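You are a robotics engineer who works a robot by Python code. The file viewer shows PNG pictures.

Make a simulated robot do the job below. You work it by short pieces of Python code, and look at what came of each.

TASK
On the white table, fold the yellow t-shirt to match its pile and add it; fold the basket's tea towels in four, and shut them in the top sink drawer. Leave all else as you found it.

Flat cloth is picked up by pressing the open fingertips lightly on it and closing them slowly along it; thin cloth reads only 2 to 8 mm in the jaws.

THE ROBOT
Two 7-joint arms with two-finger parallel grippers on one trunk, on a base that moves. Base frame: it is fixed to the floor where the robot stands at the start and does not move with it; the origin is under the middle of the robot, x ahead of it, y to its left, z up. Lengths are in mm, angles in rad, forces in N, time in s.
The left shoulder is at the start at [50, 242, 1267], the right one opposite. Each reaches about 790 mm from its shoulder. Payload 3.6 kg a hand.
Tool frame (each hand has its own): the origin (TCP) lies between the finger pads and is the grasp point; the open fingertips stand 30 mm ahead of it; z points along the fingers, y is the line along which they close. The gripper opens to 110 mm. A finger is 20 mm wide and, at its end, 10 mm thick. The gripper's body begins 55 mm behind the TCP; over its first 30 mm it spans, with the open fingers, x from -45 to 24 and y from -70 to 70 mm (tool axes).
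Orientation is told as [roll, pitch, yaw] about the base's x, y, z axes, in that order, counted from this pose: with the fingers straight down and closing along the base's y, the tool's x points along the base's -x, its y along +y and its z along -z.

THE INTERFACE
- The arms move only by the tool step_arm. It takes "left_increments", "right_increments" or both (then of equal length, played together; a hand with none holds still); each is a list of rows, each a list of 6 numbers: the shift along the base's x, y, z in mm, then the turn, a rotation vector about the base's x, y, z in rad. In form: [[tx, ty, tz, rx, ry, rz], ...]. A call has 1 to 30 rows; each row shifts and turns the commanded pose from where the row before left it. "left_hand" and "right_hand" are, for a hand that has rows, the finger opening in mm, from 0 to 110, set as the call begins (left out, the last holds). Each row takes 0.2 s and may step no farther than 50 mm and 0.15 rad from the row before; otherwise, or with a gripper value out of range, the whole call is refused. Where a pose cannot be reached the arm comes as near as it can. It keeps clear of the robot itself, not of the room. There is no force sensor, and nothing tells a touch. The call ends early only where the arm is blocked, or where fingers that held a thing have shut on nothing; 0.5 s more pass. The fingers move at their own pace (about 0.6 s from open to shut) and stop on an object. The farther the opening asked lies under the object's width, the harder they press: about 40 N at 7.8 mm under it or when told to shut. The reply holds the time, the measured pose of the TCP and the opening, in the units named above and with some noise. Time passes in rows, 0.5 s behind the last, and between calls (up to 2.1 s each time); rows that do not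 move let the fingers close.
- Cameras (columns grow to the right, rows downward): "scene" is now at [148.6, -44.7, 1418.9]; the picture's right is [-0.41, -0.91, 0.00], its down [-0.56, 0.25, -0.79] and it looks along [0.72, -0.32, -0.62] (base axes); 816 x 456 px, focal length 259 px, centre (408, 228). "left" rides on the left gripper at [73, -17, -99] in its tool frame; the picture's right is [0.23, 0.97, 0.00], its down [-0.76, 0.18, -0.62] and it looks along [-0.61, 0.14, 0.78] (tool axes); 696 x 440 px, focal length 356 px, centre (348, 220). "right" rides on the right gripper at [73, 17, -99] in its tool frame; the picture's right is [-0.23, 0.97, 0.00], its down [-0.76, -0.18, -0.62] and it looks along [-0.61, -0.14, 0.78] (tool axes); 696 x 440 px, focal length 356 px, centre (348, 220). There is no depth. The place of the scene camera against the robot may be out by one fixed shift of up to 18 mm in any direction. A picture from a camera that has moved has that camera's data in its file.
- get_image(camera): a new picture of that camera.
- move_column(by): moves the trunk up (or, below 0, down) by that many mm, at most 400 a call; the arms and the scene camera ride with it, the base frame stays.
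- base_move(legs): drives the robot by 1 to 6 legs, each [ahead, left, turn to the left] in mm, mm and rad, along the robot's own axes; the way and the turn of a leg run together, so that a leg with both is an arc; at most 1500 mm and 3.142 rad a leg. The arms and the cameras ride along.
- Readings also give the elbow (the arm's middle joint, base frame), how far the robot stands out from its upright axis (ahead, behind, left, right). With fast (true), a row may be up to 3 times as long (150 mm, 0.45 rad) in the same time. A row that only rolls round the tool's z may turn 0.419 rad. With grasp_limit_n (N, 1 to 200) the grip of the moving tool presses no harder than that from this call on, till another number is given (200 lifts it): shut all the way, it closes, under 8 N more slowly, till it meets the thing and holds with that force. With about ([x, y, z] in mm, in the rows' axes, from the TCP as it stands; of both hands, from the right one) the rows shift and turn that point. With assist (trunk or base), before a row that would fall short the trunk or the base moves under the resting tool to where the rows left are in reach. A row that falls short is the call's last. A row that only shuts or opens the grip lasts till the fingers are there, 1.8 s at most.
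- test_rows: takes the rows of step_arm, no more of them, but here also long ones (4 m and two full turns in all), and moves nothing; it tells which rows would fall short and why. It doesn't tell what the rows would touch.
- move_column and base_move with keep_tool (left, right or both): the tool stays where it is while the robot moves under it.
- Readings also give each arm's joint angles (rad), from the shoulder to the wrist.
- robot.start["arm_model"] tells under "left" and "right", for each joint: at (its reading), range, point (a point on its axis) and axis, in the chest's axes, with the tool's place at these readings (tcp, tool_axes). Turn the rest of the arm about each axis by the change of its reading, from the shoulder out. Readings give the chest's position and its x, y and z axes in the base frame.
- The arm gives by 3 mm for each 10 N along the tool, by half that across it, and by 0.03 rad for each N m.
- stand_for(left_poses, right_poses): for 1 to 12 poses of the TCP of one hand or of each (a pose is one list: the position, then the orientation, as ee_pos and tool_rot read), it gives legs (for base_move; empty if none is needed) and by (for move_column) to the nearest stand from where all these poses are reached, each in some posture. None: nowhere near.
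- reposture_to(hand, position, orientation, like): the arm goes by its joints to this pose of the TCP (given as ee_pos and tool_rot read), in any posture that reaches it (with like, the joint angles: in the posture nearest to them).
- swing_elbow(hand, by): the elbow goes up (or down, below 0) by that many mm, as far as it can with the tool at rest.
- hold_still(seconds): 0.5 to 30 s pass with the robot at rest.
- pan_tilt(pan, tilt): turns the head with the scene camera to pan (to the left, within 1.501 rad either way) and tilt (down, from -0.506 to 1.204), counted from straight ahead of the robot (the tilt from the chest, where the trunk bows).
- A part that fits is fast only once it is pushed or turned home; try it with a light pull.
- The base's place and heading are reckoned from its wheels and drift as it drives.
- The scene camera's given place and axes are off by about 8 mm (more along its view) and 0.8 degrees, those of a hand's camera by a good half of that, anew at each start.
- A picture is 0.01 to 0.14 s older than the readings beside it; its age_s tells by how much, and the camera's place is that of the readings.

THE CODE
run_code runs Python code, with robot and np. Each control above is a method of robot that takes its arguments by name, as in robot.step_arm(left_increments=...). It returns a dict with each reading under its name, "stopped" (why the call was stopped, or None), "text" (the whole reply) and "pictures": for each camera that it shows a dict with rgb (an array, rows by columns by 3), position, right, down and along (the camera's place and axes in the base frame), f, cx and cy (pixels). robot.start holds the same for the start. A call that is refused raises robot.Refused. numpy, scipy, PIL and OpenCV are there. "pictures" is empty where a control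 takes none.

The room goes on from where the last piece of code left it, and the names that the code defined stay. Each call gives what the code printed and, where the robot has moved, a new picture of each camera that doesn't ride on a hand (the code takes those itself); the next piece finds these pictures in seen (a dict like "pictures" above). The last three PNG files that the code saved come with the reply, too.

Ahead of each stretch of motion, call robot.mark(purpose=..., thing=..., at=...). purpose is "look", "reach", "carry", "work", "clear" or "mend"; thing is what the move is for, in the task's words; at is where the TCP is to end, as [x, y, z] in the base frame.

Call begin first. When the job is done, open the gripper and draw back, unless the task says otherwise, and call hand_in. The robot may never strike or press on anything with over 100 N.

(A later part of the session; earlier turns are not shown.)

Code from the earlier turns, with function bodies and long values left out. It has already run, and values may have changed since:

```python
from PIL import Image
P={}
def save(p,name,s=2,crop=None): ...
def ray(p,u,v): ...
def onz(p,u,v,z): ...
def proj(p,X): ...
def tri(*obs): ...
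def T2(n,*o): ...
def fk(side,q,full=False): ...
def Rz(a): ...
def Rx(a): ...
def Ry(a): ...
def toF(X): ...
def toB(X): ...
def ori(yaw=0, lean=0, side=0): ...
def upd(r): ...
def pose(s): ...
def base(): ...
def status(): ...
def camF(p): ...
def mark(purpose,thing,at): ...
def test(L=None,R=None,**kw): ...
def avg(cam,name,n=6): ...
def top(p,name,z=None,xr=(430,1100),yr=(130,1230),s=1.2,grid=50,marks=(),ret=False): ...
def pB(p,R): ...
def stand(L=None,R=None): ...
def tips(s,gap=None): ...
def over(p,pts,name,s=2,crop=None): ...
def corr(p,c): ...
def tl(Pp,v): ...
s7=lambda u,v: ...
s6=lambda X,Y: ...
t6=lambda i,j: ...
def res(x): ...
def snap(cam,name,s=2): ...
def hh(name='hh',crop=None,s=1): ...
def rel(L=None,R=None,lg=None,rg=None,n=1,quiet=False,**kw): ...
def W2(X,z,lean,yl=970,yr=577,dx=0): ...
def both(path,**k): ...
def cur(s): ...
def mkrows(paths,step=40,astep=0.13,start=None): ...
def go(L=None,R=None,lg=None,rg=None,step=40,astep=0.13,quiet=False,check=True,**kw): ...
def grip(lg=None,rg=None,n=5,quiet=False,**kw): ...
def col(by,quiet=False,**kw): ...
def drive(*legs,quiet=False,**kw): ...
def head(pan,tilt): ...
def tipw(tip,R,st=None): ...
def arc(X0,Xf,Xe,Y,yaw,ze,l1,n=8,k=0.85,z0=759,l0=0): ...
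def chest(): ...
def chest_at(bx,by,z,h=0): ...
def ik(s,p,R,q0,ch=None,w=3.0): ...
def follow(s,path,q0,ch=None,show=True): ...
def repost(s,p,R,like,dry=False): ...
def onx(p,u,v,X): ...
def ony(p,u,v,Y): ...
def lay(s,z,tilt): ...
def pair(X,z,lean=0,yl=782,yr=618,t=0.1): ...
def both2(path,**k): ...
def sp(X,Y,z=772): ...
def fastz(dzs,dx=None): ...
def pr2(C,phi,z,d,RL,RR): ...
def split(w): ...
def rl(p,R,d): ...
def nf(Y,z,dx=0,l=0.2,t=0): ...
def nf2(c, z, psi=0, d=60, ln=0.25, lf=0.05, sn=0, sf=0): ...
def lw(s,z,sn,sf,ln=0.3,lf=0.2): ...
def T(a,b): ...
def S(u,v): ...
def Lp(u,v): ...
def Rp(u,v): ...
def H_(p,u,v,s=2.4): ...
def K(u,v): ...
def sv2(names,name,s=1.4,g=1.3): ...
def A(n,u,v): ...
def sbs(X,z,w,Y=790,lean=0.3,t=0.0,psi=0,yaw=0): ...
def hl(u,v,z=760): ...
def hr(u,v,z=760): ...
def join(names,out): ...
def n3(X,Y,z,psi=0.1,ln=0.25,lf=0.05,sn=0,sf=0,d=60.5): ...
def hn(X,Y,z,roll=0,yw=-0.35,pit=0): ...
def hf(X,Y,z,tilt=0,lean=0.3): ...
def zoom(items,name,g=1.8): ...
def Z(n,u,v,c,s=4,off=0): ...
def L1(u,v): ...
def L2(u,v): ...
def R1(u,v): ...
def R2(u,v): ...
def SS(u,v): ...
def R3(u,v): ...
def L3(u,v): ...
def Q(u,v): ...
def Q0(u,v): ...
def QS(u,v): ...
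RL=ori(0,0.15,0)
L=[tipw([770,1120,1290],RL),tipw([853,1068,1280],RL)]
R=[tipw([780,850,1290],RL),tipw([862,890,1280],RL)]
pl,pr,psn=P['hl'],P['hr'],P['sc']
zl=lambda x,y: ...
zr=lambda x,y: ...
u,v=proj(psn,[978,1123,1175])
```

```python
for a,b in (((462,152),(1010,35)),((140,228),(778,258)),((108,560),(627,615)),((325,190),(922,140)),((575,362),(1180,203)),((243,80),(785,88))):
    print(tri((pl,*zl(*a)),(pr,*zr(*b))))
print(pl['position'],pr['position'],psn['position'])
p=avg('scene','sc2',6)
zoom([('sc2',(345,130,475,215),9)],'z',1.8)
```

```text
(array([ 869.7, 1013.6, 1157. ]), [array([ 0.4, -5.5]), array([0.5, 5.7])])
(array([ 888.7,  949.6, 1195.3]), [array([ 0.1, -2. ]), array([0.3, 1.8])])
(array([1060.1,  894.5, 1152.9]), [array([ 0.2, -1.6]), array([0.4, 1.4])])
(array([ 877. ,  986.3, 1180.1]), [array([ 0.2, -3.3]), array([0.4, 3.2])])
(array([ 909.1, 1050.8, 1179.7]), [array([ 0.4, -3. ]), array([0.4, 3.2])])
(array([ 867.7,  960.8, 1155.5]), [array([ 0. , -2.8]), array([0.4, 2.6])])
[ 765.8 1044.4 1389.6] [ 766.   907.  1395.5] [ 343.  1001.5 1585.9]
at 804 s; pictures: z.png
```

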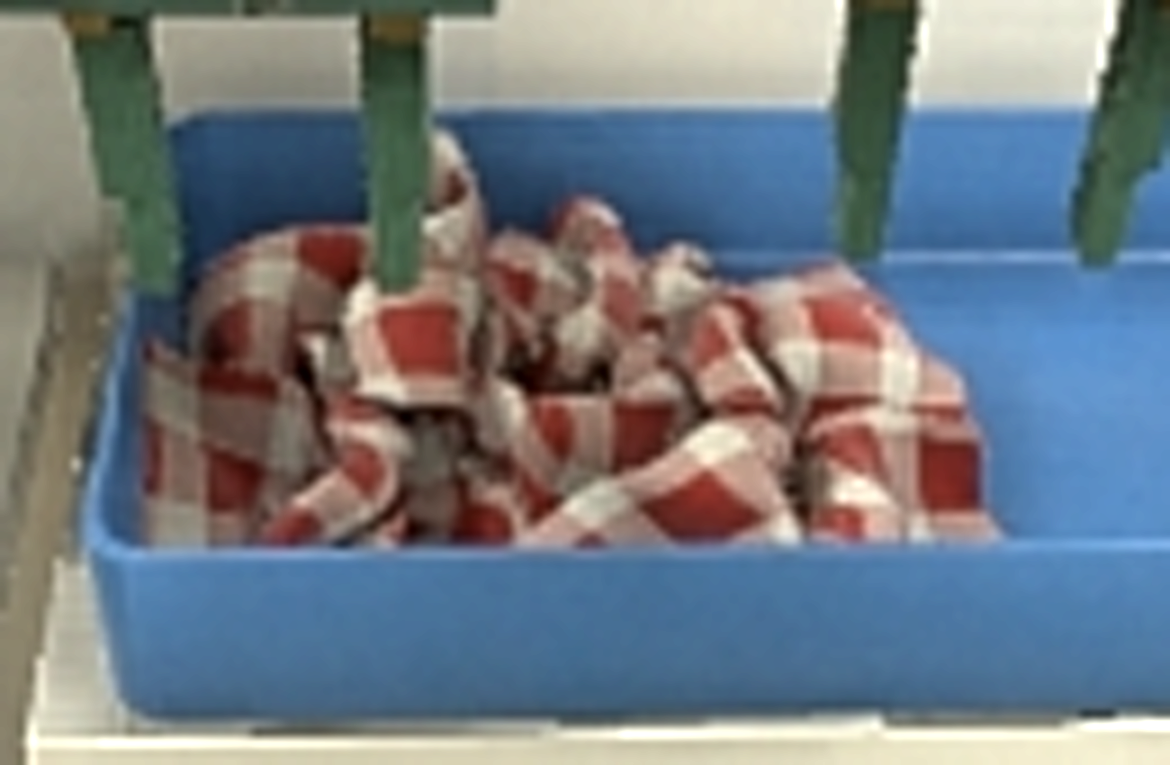

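```python
mark('reach','checked tea towel',[843,1077,1192])
go([tipw([848,1076,1240],RL),tipw([847,1076,1203],RL)],[tipw([850,880,1240],RL),tipw([847,879,1203],RL)],lg=33,rg=44,step=25)
avg('left','hl',3); avg('right','hr',3); zoom([('hl',(200,0,560,300),2),('hr',(170,0,530,300),2)],'z',1.6)
p=avg('scene','sc2',4); zoom([('sc2',(345,130,475,215),9)],'z2',1.8)
```

```text
left [ 842.  1076.  1233.4] rpy [-0.0, -0.15, -0.0] gap 32.6 elb [ 562.7 1222.1 1426.8] q [1.53, 0.0, -1.51, 0.63, 1.93, -1.73, 1.17]
right [ 842.3  878.4 1232.3] rpy [0.0, -0.15, 0.0] gap 44.0 elb [ 561.5  735.3 1431.1] q [1.55, 0.2, -1.57, 0.82, 1.98, -1.7, 1.14]
base [227.478, 1010.909, -0.002] chest [ 231.7 1011.  1442.3] bow 0.014 t 806.0 stopped None
at 806 s; pictures: scene, z.png, z2.png
```

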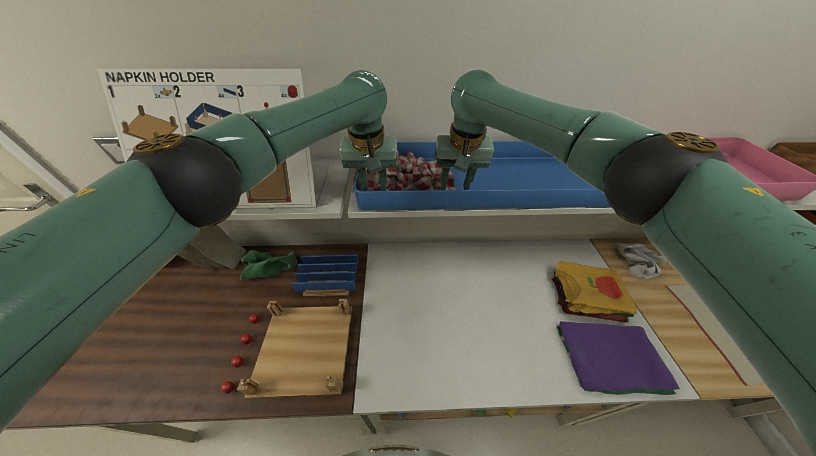

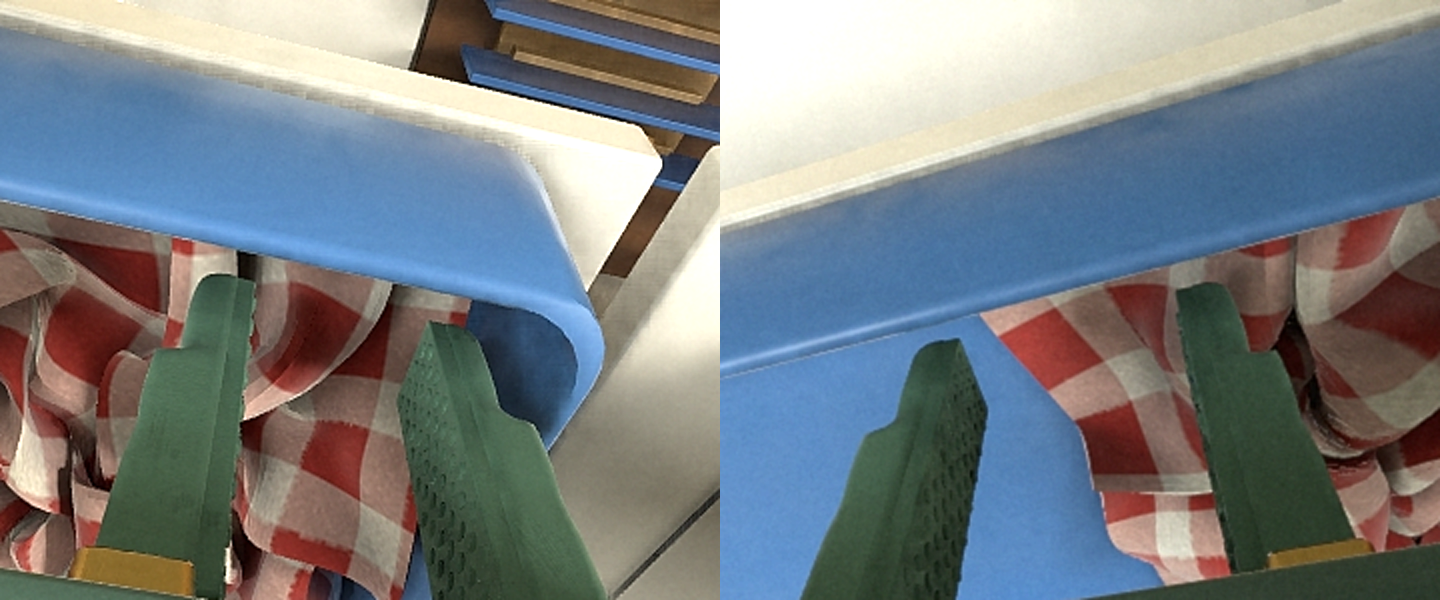

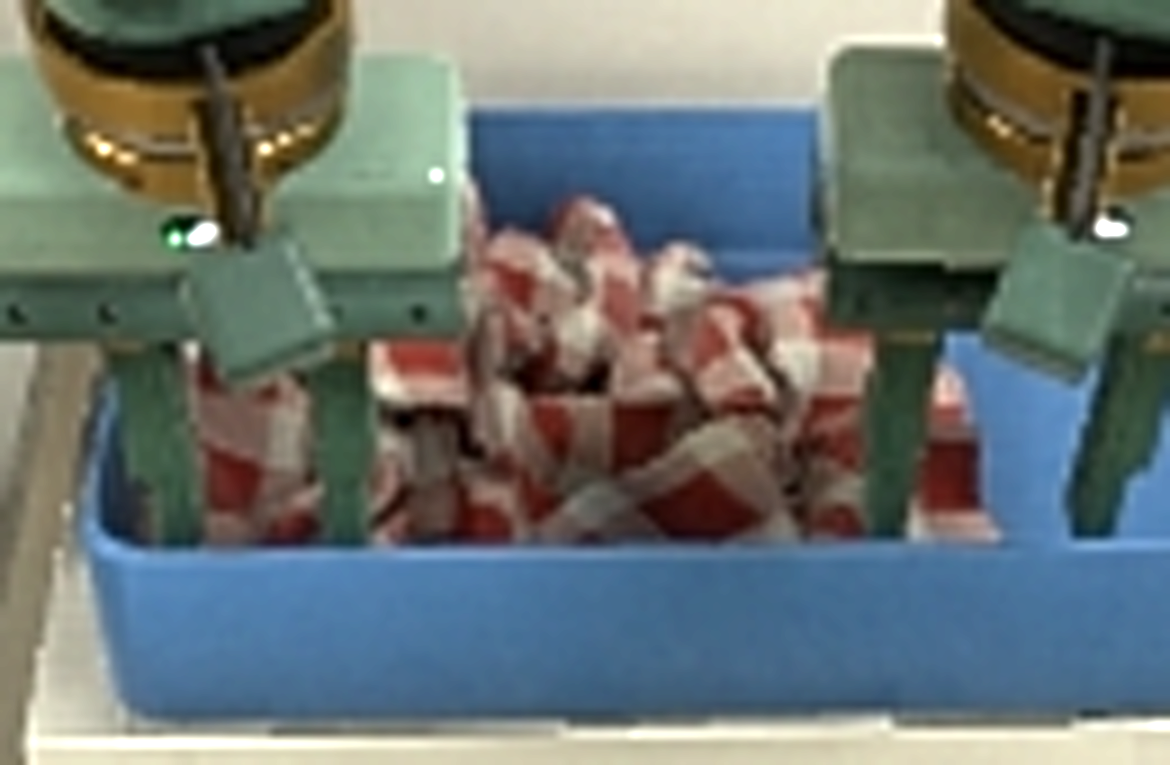

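```python
for z in (1155,1163): print(z,[onz(P['hr'],170+(x-720)/2,y/2,z).round() for x,y in((980,313),(1080,425))])
print(tri((pr,*zr(365,222)),(P['hr'],170+(1000-720)/2,340/2)))
top(P['hl'],'t',1172,xr=(820,940),yr=(1020,1140),s=6,grid=20,marks=[(847,1076+16.5),(847,1076+26.5),(847,1076-16.5),(847,1076-26.5)])
top(P['hr'],'t2',1160,xr=(820,940),yr=(820,940),s=6,grid=20,marks=[(847,879+22),(847,879+32),(847,879-22),(847,879-32)])
Image.fromarray(np.hstack([np.array(Image.open('t.png')),np.array(Image.open('t2.png'))])).save('t3.png')
```

```text
1155 [array([ 865.,  848., 1155.]), array([ 916.,  865., 1155.])]
1163 [array([ 859.,  850., 1163.]), array([ 908.,  866., 1163.])]
(array([ 871. ,  851.2, 1160.8]), [array([ 0.9, -0.2]), array([-1.1,  0.2])])
at 806 s; pictures: t.png, t2.png, t3.png
```

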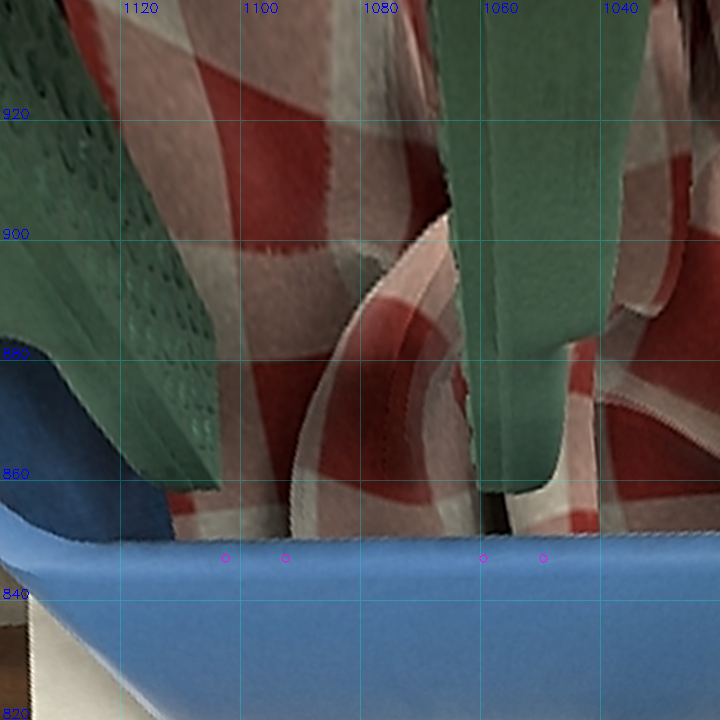

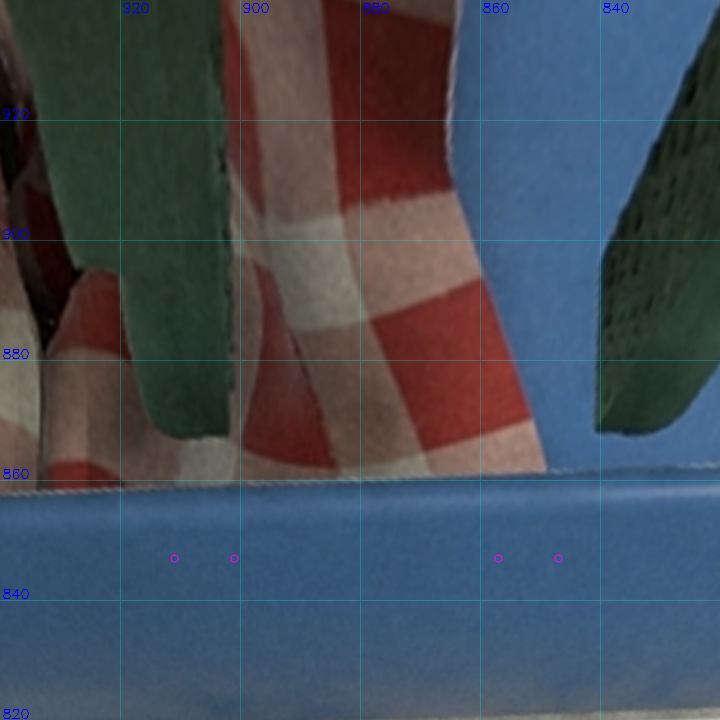

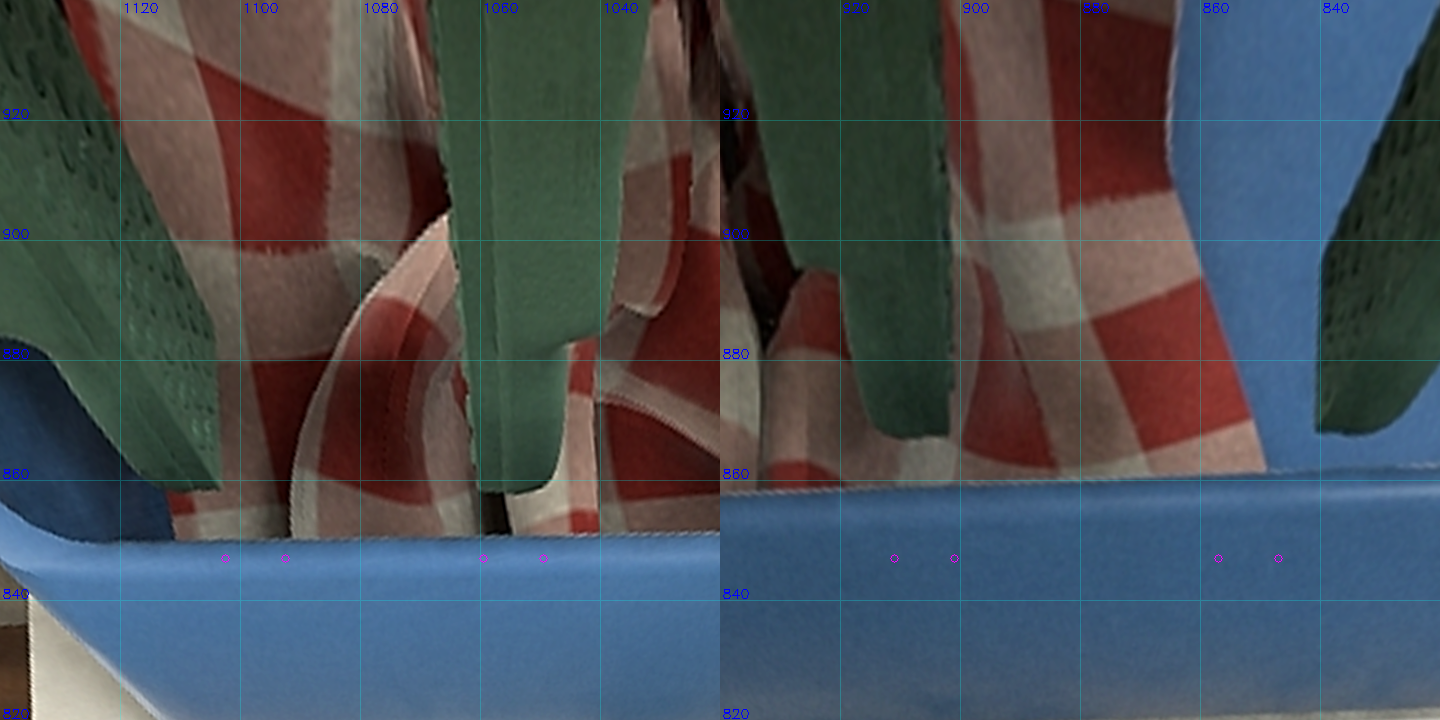

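```python
go([tipw([847,1080,1185],RL),tipw([847,1080,1162],RL)],[tipw([847,877,1185],RL),tipw([847,877,1161],RL)],step=15)
grip(0,0,n=5,grasp_limit_n=35)
avg('left','hl',2); avg('right','hr',2); zoom([('hl',(200,0,560,300),2),('hr',(170,0,530,300),2)],'z',1.6)
```

```text
left [ 841.5 1079.7 1196.8] rpy [-0.01, -0.15, -0.0] gap 32.5 elb [ 561. 1220. 1407.] q [1.46, -0.01, -1.51, 0.6, 1.87, -1.65, 1.11]
right [ 841.6  877.  1193.9] rpy [0.0, -0.15, 0.0] gap 44.0 elb [ 560.2  739.3 1409.9] q [1.48, 0.18, -1.58, 0.78, 1.91, -1.62, 1.09]
base [227.467, 1011.008, -0.002] chest [ 230.  1011.  1442.6] bow 0.013 t 807.3 stopped None
left [ 841.6 1079.6 1196.9] rpy [0.0, -0.15, -0.0] gap 2.6 elb [ 561.3 1218.  1406.9] q [1.46, -0.02, -1.51, 0.58, 1.87, -1.66, 1.1]
right [ 841.3  876.8 1193.8] rpy [0.0, -0.16, 0.0] gap 2.4 elb [ 560.5  737.1 1409. ] q [1.48, 0.19, -1.58, 0.8, 1.91, -1.61, 1.1]
base [227.478, 1010.909, -0.002] chest [ 230.1 1010.7 1442.4] bow 0.013 t 809.4 stopped None
at 809 s; pictures: scene, z.png
```

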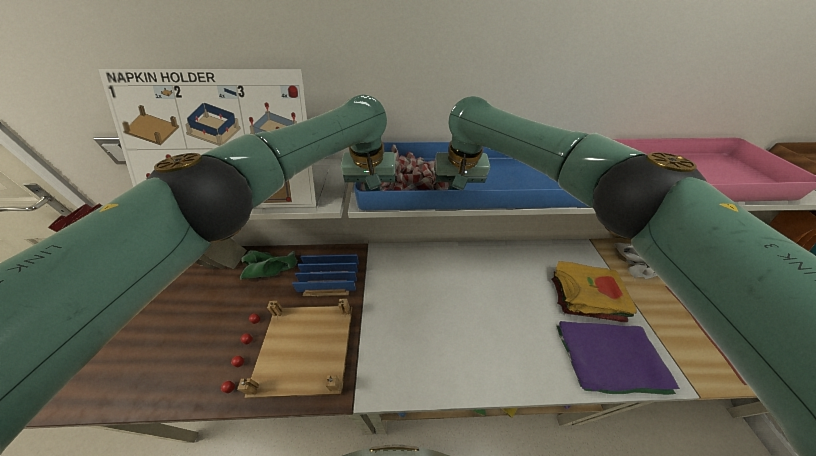

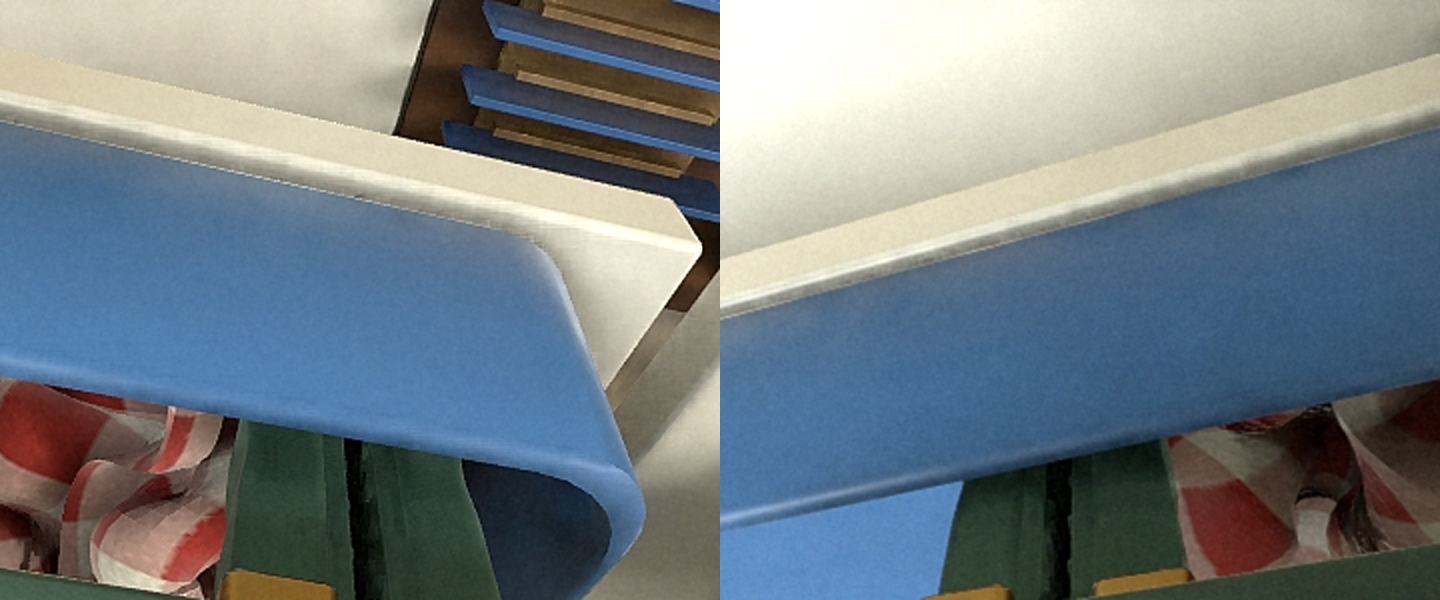

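```python
mark('carry','checked tea towel',[660,1130,1600])
L=[tipw([847,1080,1230],RL),tipw([840,1088,1310],RL),tipw([825,1095,1380],ori(0,0.2,0))]
R=[tipw([847,872,1230],RL),tipw([840,850,1310],RL),tipw([825,820,1380],ori(0,0.2,0))]
print(test(L,R))
go(L,R,step=35)
snap('scene','sc',1.5); hh('hh')
```

```text
every row is in reach
left [ 818.3 1095.2 1410.2] rpy [-0.0, -0.2, -0.0] gap 2.6 elb [ 555.6 1260.8 1518. ] q [1.82, 0.12, -1.44, 0.83, 2.22, -2.09, 1.42]
right [ 818.   820.4 1410.4] rpy [0.0, -0.2, -0.0] gap 2.4 elb [ 539.6  678.5 1522.1] q [1.85, 0.39, -1.52, 1.0, 2.27, -2.04, 1.3]
base [227.478, 1010.909, -0.002] chest [ 231.3 1010.7 1442.3] bow 0.014 t 811.5 stopped None
at 813 s; pictures: scene, sc.png, hh.png
```

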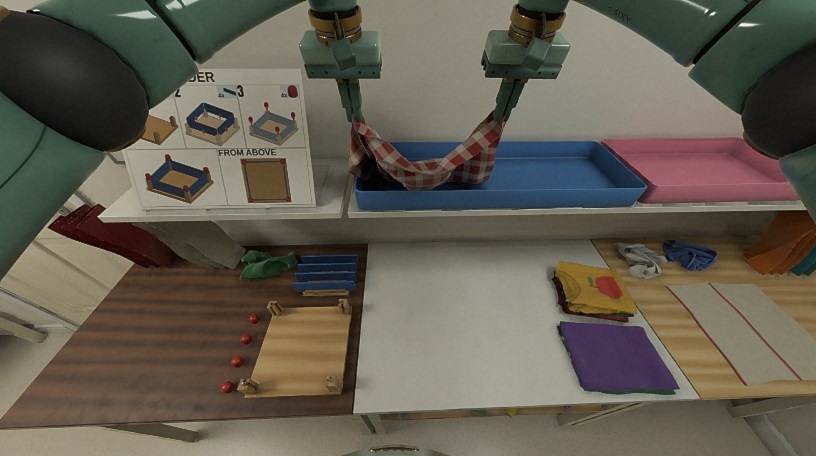

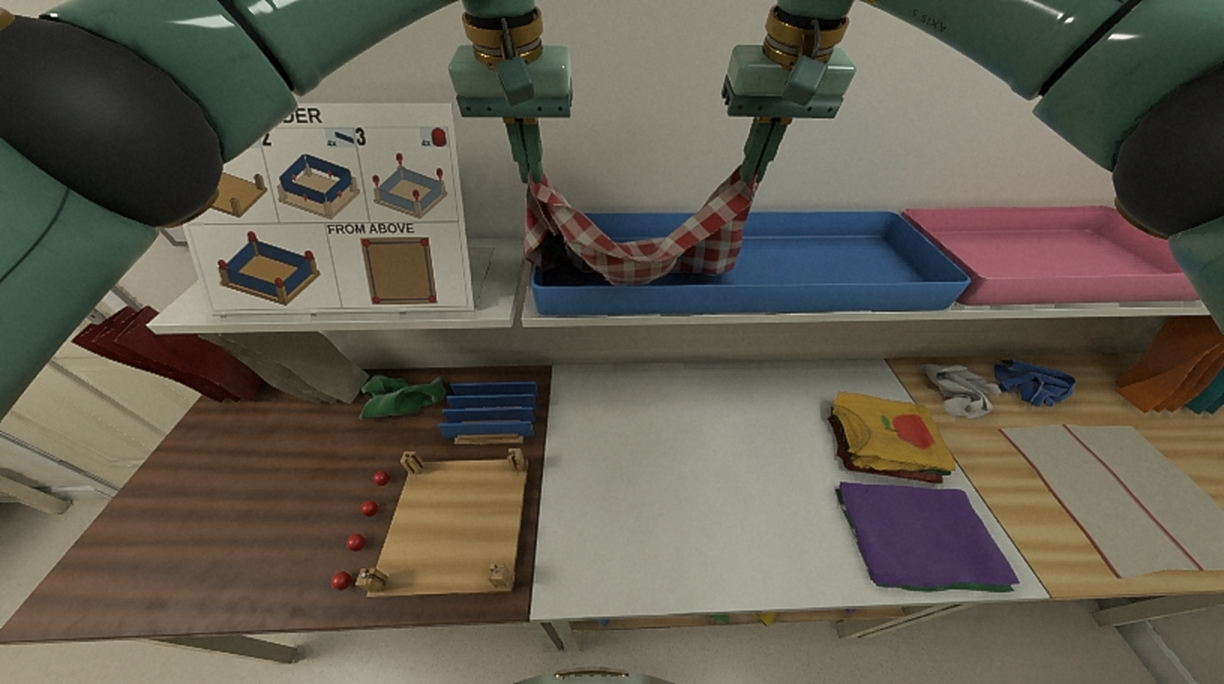

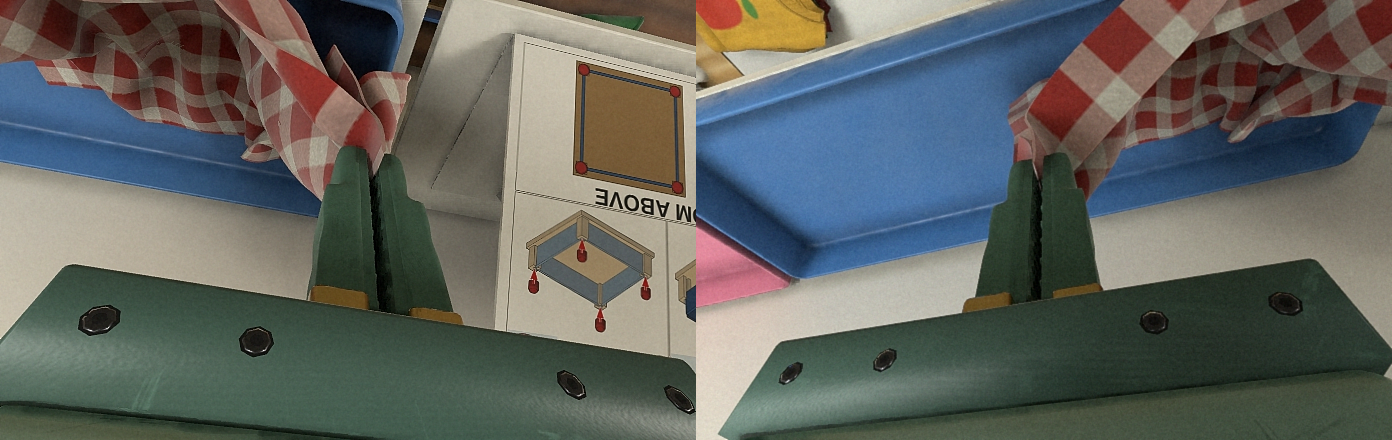

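```python
col(190)
c=(pose('left')[0]+pose('right')[0])/2; print(c)
zt=c[2]-29
w=[sbs(740,zt+5,330,Y=950,lean=0.22),sbs(655,zt,372,Y=945,lean=0.22)]
print(test(**split(w)))
go(**split(w),step=30)
snap('scene','sc',1.5); hh('hh')
```

```text
left [ 819.7 1095.3 1599.9] rpy [-0.0, -0.2, -0.0] gap 2.6 elb [ 553.9 1248.3 1692.8] q [1.74, 0.08, -1.26, 0.77, 2.1, -2.2, 1.44]
right [ 819.6  819.6 1598.9] rpy [0.0, -0.2, -0.0] gap 2.4 elb [ 538.9  685.3 1698.9] q [1.78, 0.36, -1.42, 0.96, 2.21, -2.11, 1.31]
base [227.478, 1010.909, -0.002] chest [ 227.2 1010.8 1631. ] bow 0.001 t 815.5 stopped None
[-746.0, 17.0]
[ 819.7  957.4 1599.4]
every row is in reach
left [ 645.  1128.5 1600.9] rpy [-0.01, -0.22, -0.0] gap 2.6 elb [ 514.7 1395.  1709. ] q [1.83, 0.57, -1.39, 1.85, 2.42, -2.17, 2.06]
right [ 646.   762.3 1601.1] rpy [0.01, -0.22, 0.0] gap 2.4 elb [ 441.5  535.9 1705. ] q [1.92, 0.93, -1.49, 1.92, 2.42, -2.1, 1.72]
base [227.478, 1010.909, -0.002] chest [ 224.6 1010.9 1632.1] bow -0.001 t 818.4 stopped None
at 821 s; pictures: scene, sc.png, hh.png
```

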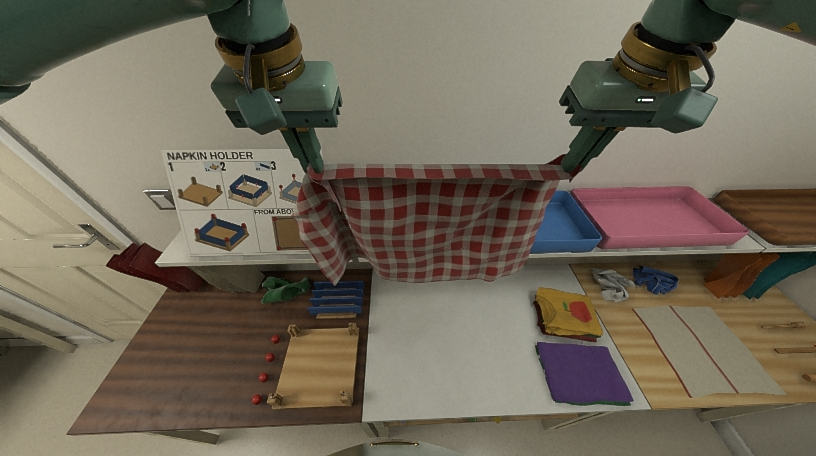

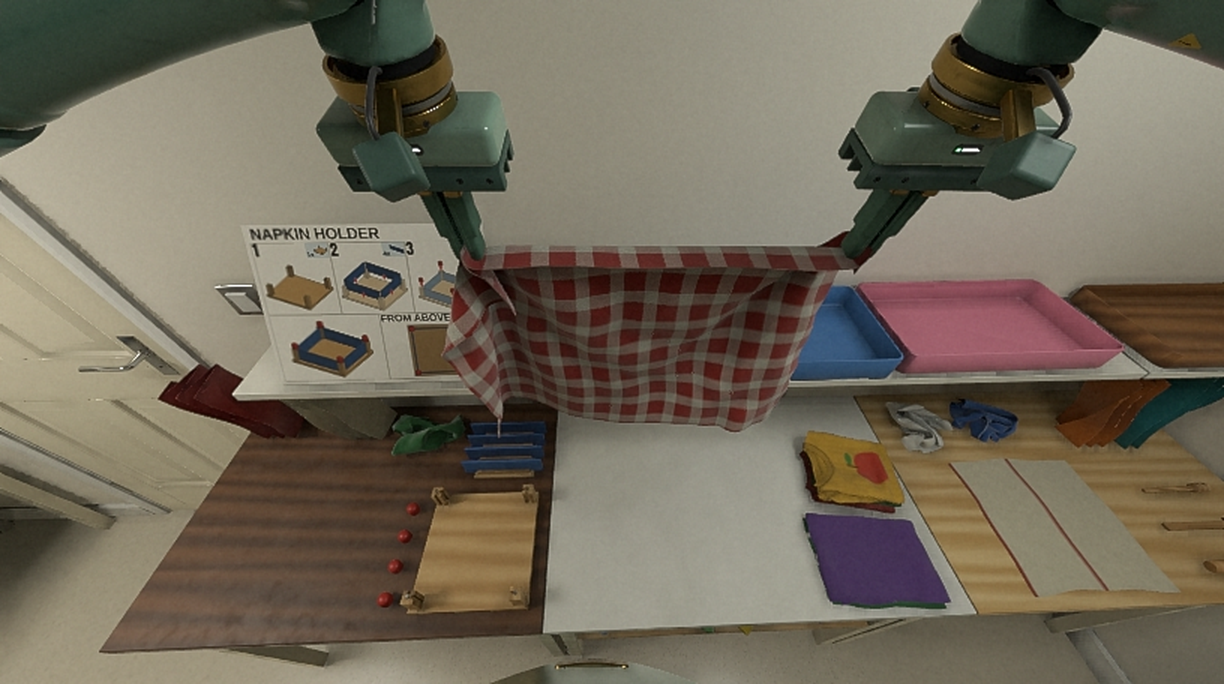

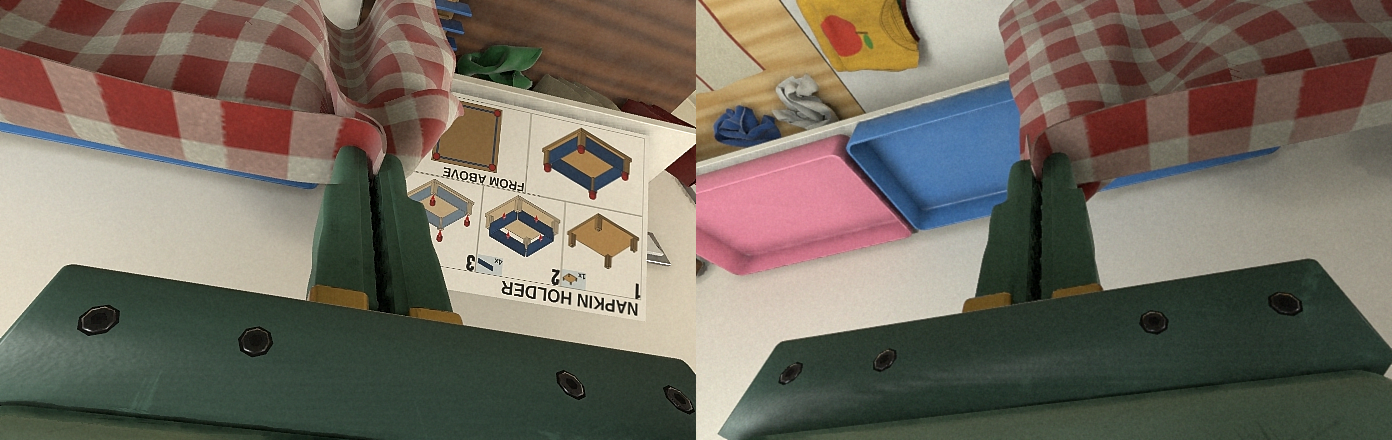

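```python
mark('carry','checked tea towel',[400,940,1060])
W=360
go(**split([sbs(650,zt-35,W,Y=975,lean=0.18)]),quiet=True)
col(-376,quiet=True)
b=base(); d=Rz(-b[2])@np.array([60-b[0],790-b[1],0])
drive([d[0],d[1],0])
p=avg('scene','sc',3); save(p,'sc',1.5); top(p,'t',760,xr=(400,960),yr=(150,1200),s=1.2)
```

```text
left [ 473.2  936.2 1189.8] rpy [-0.0, -0.18, 0.01] gap 2.6 elb [ 337.2 1207.9 1380.1] q [2.19, 0.68, -1.77, 2.04, 2.37, -1.77, 1.87]
right [ 474.6  577.4 1189.8] rpy [0.0, -0.18, 0.01] gap 2.4 elb [ 303.9  322.9 1349. ] q [2.13, 0.9, -1.71, 2.09, 2.37, -1.89, 1.77]
base [58.153, 791.565, 0.0] chest [  89.7  791.  1255.9] bow 0.093 t 831.1 stopped None
at 833 s; pictures: scene, sc.png, t.png
```

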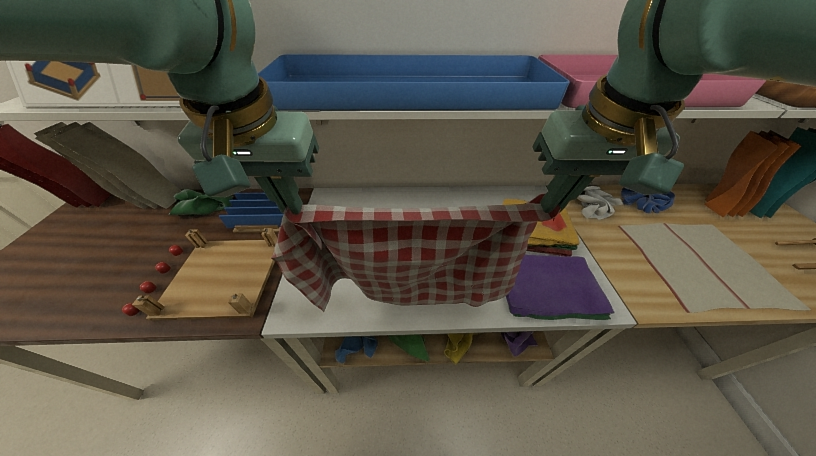

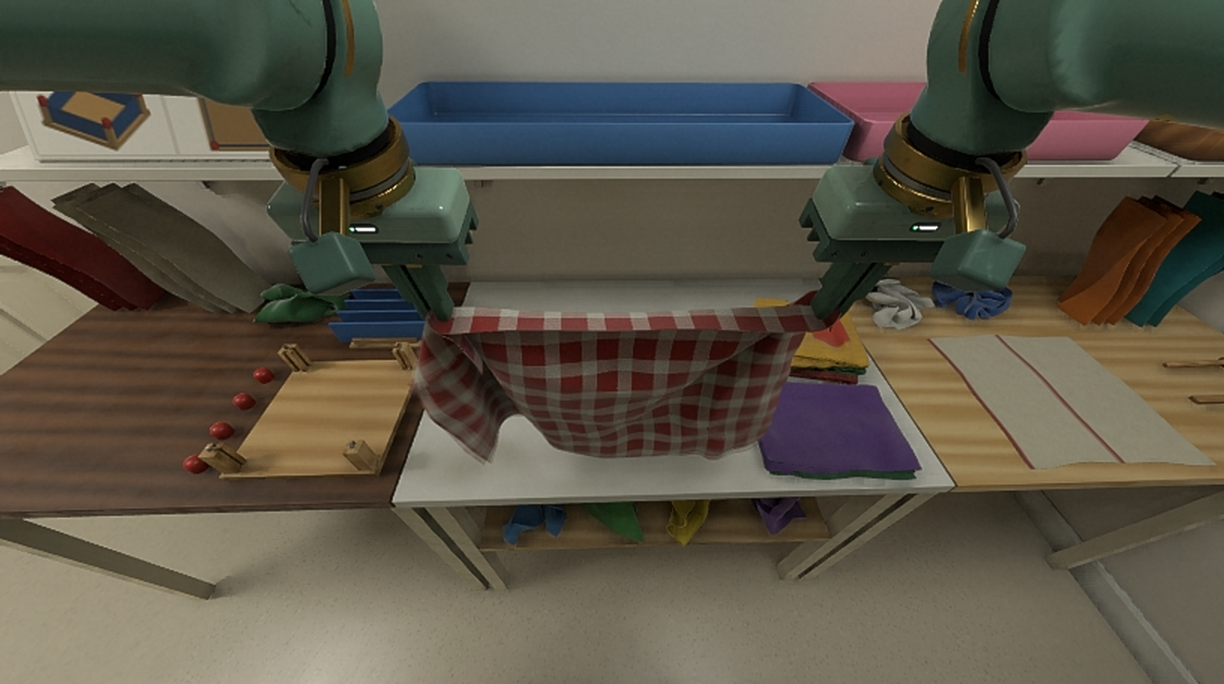

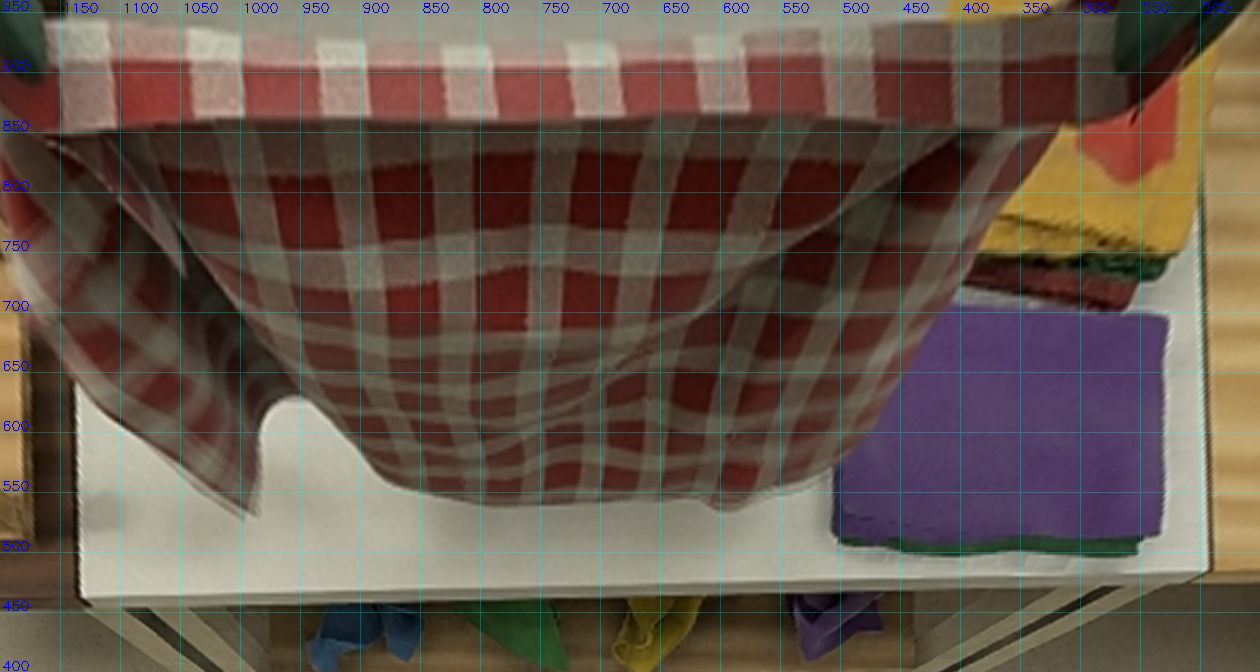

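```python
mark('work','checked tea towel',[600,945,950])
drive([-45,0,0],quiet=True)
Yc=765
w=[sbs(358,1115,W,Y=Yc,lean=0.15),sbs(357,1020,W,Y=Yc,lean=0.15),sbs(470,1010,W,Y=Yc,lean=0.22),sbs(545,975,W,Y=Yc,lean=0.28)]
print(test(**split(w)))
go(**split(w),step=30)
p=avg('scene','sc',2); save(p,'sc',1.5); hh('hh')
```

```text
every row is in reach
left [ 532.9  945.  1005.4] rpy [-0.0, -0.29, -0.0] gap 2.6 elb [ 336.3 1186.3 1261. ] q [1.72, 0.6, -1.85, 1.75, 1.7, -1.43, 1.63]
right [ 534.   584.8 1005.5] rpy [0.0, -0.28, 0.0] gap 2.4 elb [ 310.1  356.7 1243. ] q [1.64, 0.76, -1.74, 1.78, 1.68, -1.48, 1.52]
base [9.482, 789.579, 0.001] chest [  44.3  791.4 1255.9] bow 0.093 t 839.9 stopped None
at 840 s; pictures: scene, sc.png, hh.png
```

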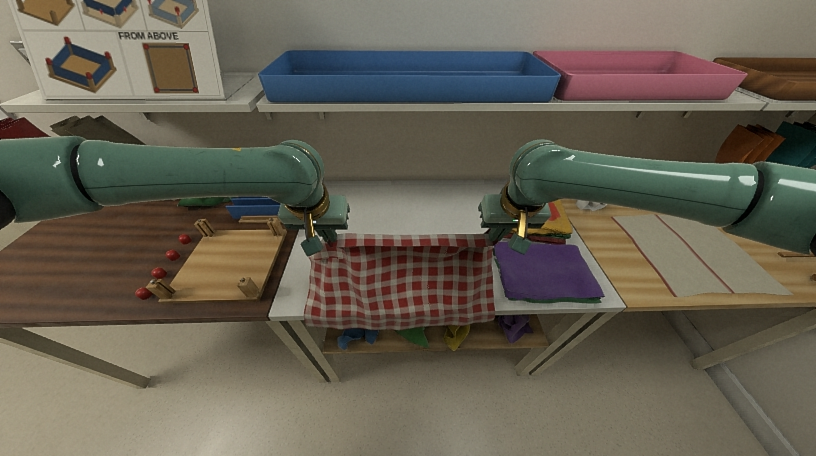

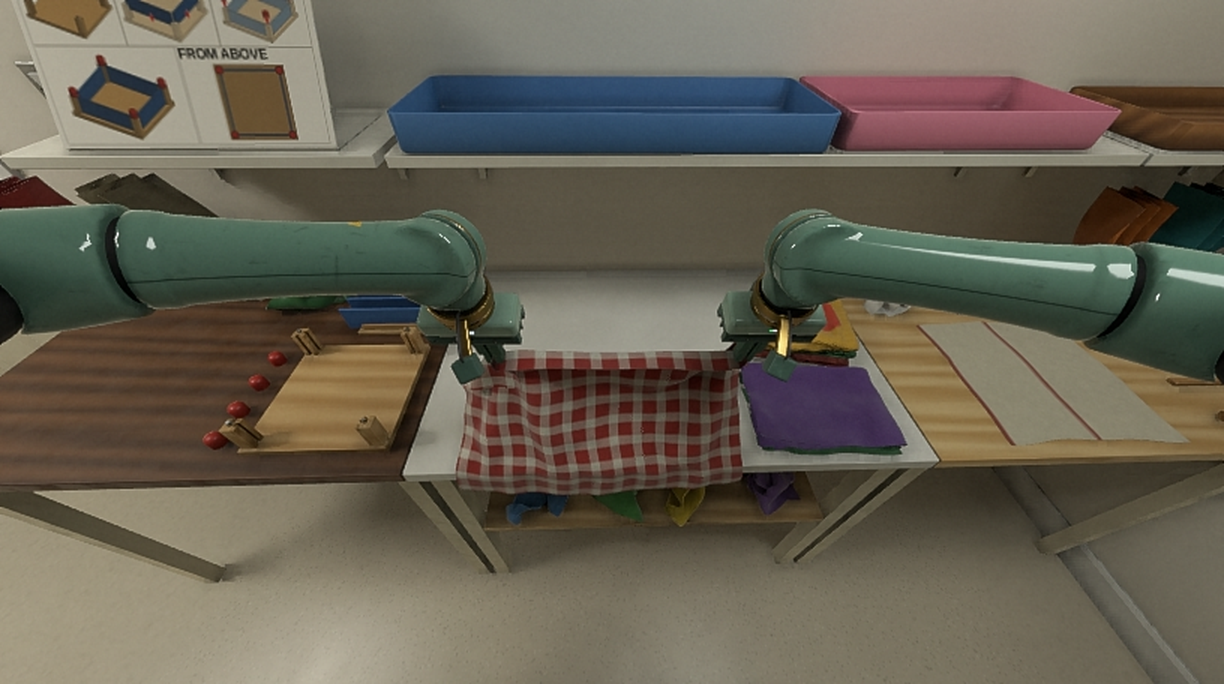

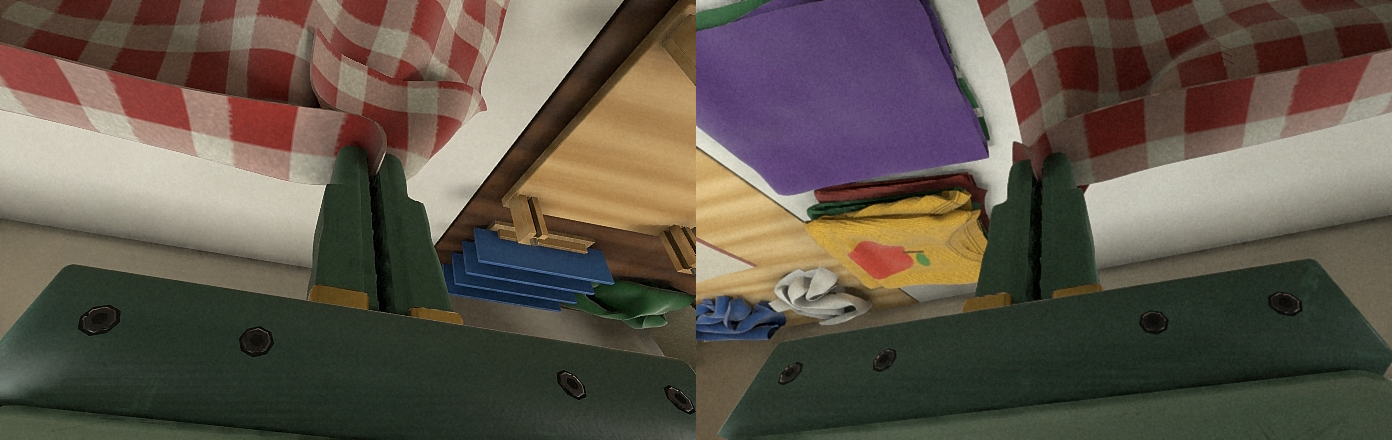

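```python
mark('work','checked tea towel',[740,945,805])
go(**split([sbs(575,915,W,Y=Yc),sbs(580,850,W,Y=Yc)]),step=30,quiet=True)
drive([135,0,0],quiet=True)
w=[sbs(740,800,W,Y=Yc),sbs(748,778,W,Y=Yc)]
print(test(**split(w)))
go(**split(w),step=25)
p=avg('scene','sc',4); top(p,'t',760,xr=(400,860),yr=(450,1130),s=2); hh('hh')
```

```text
every row is in reach
left [738.8 944.6 806.5] rpy [0.0, -0.3, -0.0] gap 2.6 elb [ 479.3 1095.4 1129.9] q [1.27, 0.29, -1.81, 0.96, 1.44, -1.01, 1.18]
right [739.1 584.9 806.4] rpy [0.0, -0.3, 0.0] gap 2.4 elb [ 465.2  449.  1123.8] q [1.22, 0.42, -1.7, 1.02, 1.4, -1.02, 1.08]
base [142.778, 792.241, 0.001] chest [ 179.   791.2 1255.9] bow 0.093 t 846.7 stopped None
at 847 s; pictures: scene, t.png, hh.png
```

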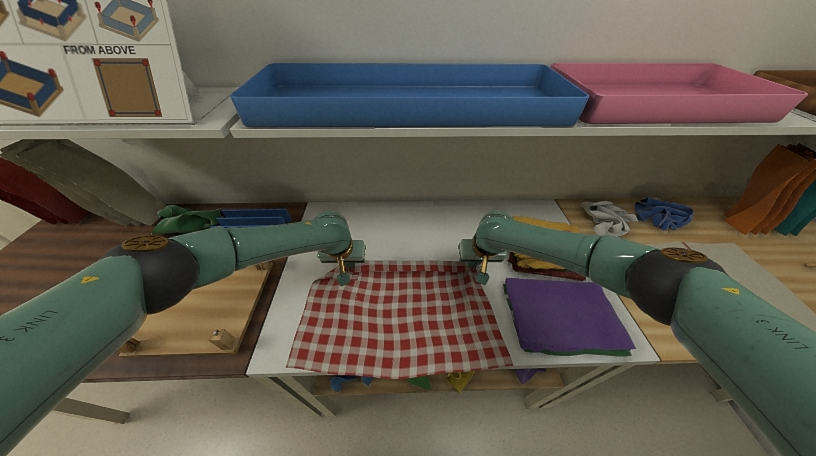

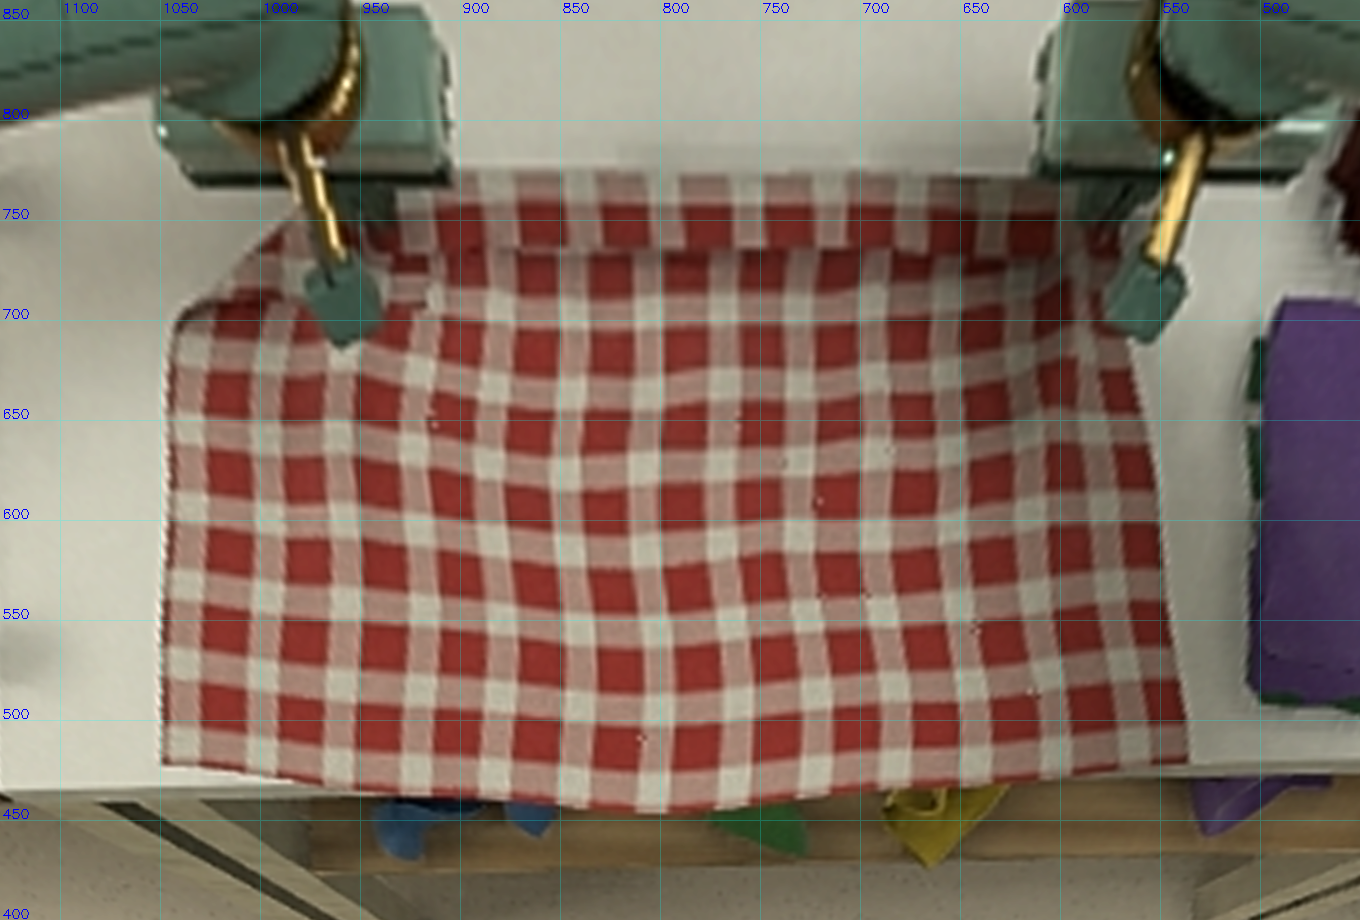

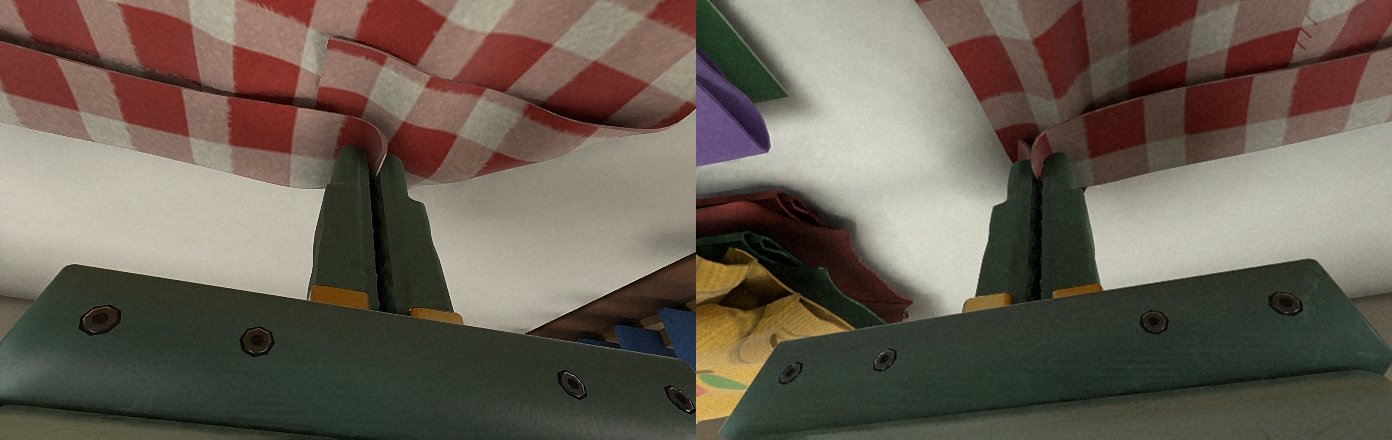

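```python
mark('mend','checked tea towel',[492,1016,822])
grip(46,46,n=3,quiet=True)
RL=ori(0,0.12,0)
L=[sbs(745,825,W,Y=Yc)[0],tipw([560,1000,825],ori(0,0.17,0)),tipw([496,1016,792],RL)]
R=[sbs(745,825,W,Y=Yc)[1],tipw([560,573,825],ori(0,0.17,0)),tipw([497,570,792],RL)]
print(test(L,R))
go(L,R)
hh('hh',s=1.3); p=avg('scene','sc',3); top(p,'t',760,xr=(400,860),yr=(450,1130),s=2)
```

```text
every row is in reach
left [ 492.4 1016.4  821.8] rpy [0.0, -0.12, 0.0] gap 46.4 elb [ 400.5 1253.6 1161.1] q [1.29, 0.87, -2.01, 2.04, 1.17, -1.25, 1.8]
right [492.7 569.7 822. ] rpy [-0.0, -0.12, -0.0] gap 46.2 elb [ 390.8  326.3 1146.9] q [1.2, 0.88, -1.9, 2.04, 1.18, -1.31, 1.78]
base [142.778, 792.241, 0.001] chest [ 178.7  791.1 1256.2] bow 0.093 t 850.0 stopped None
at 850 s; pictures: scene, hh.png, t.png
```

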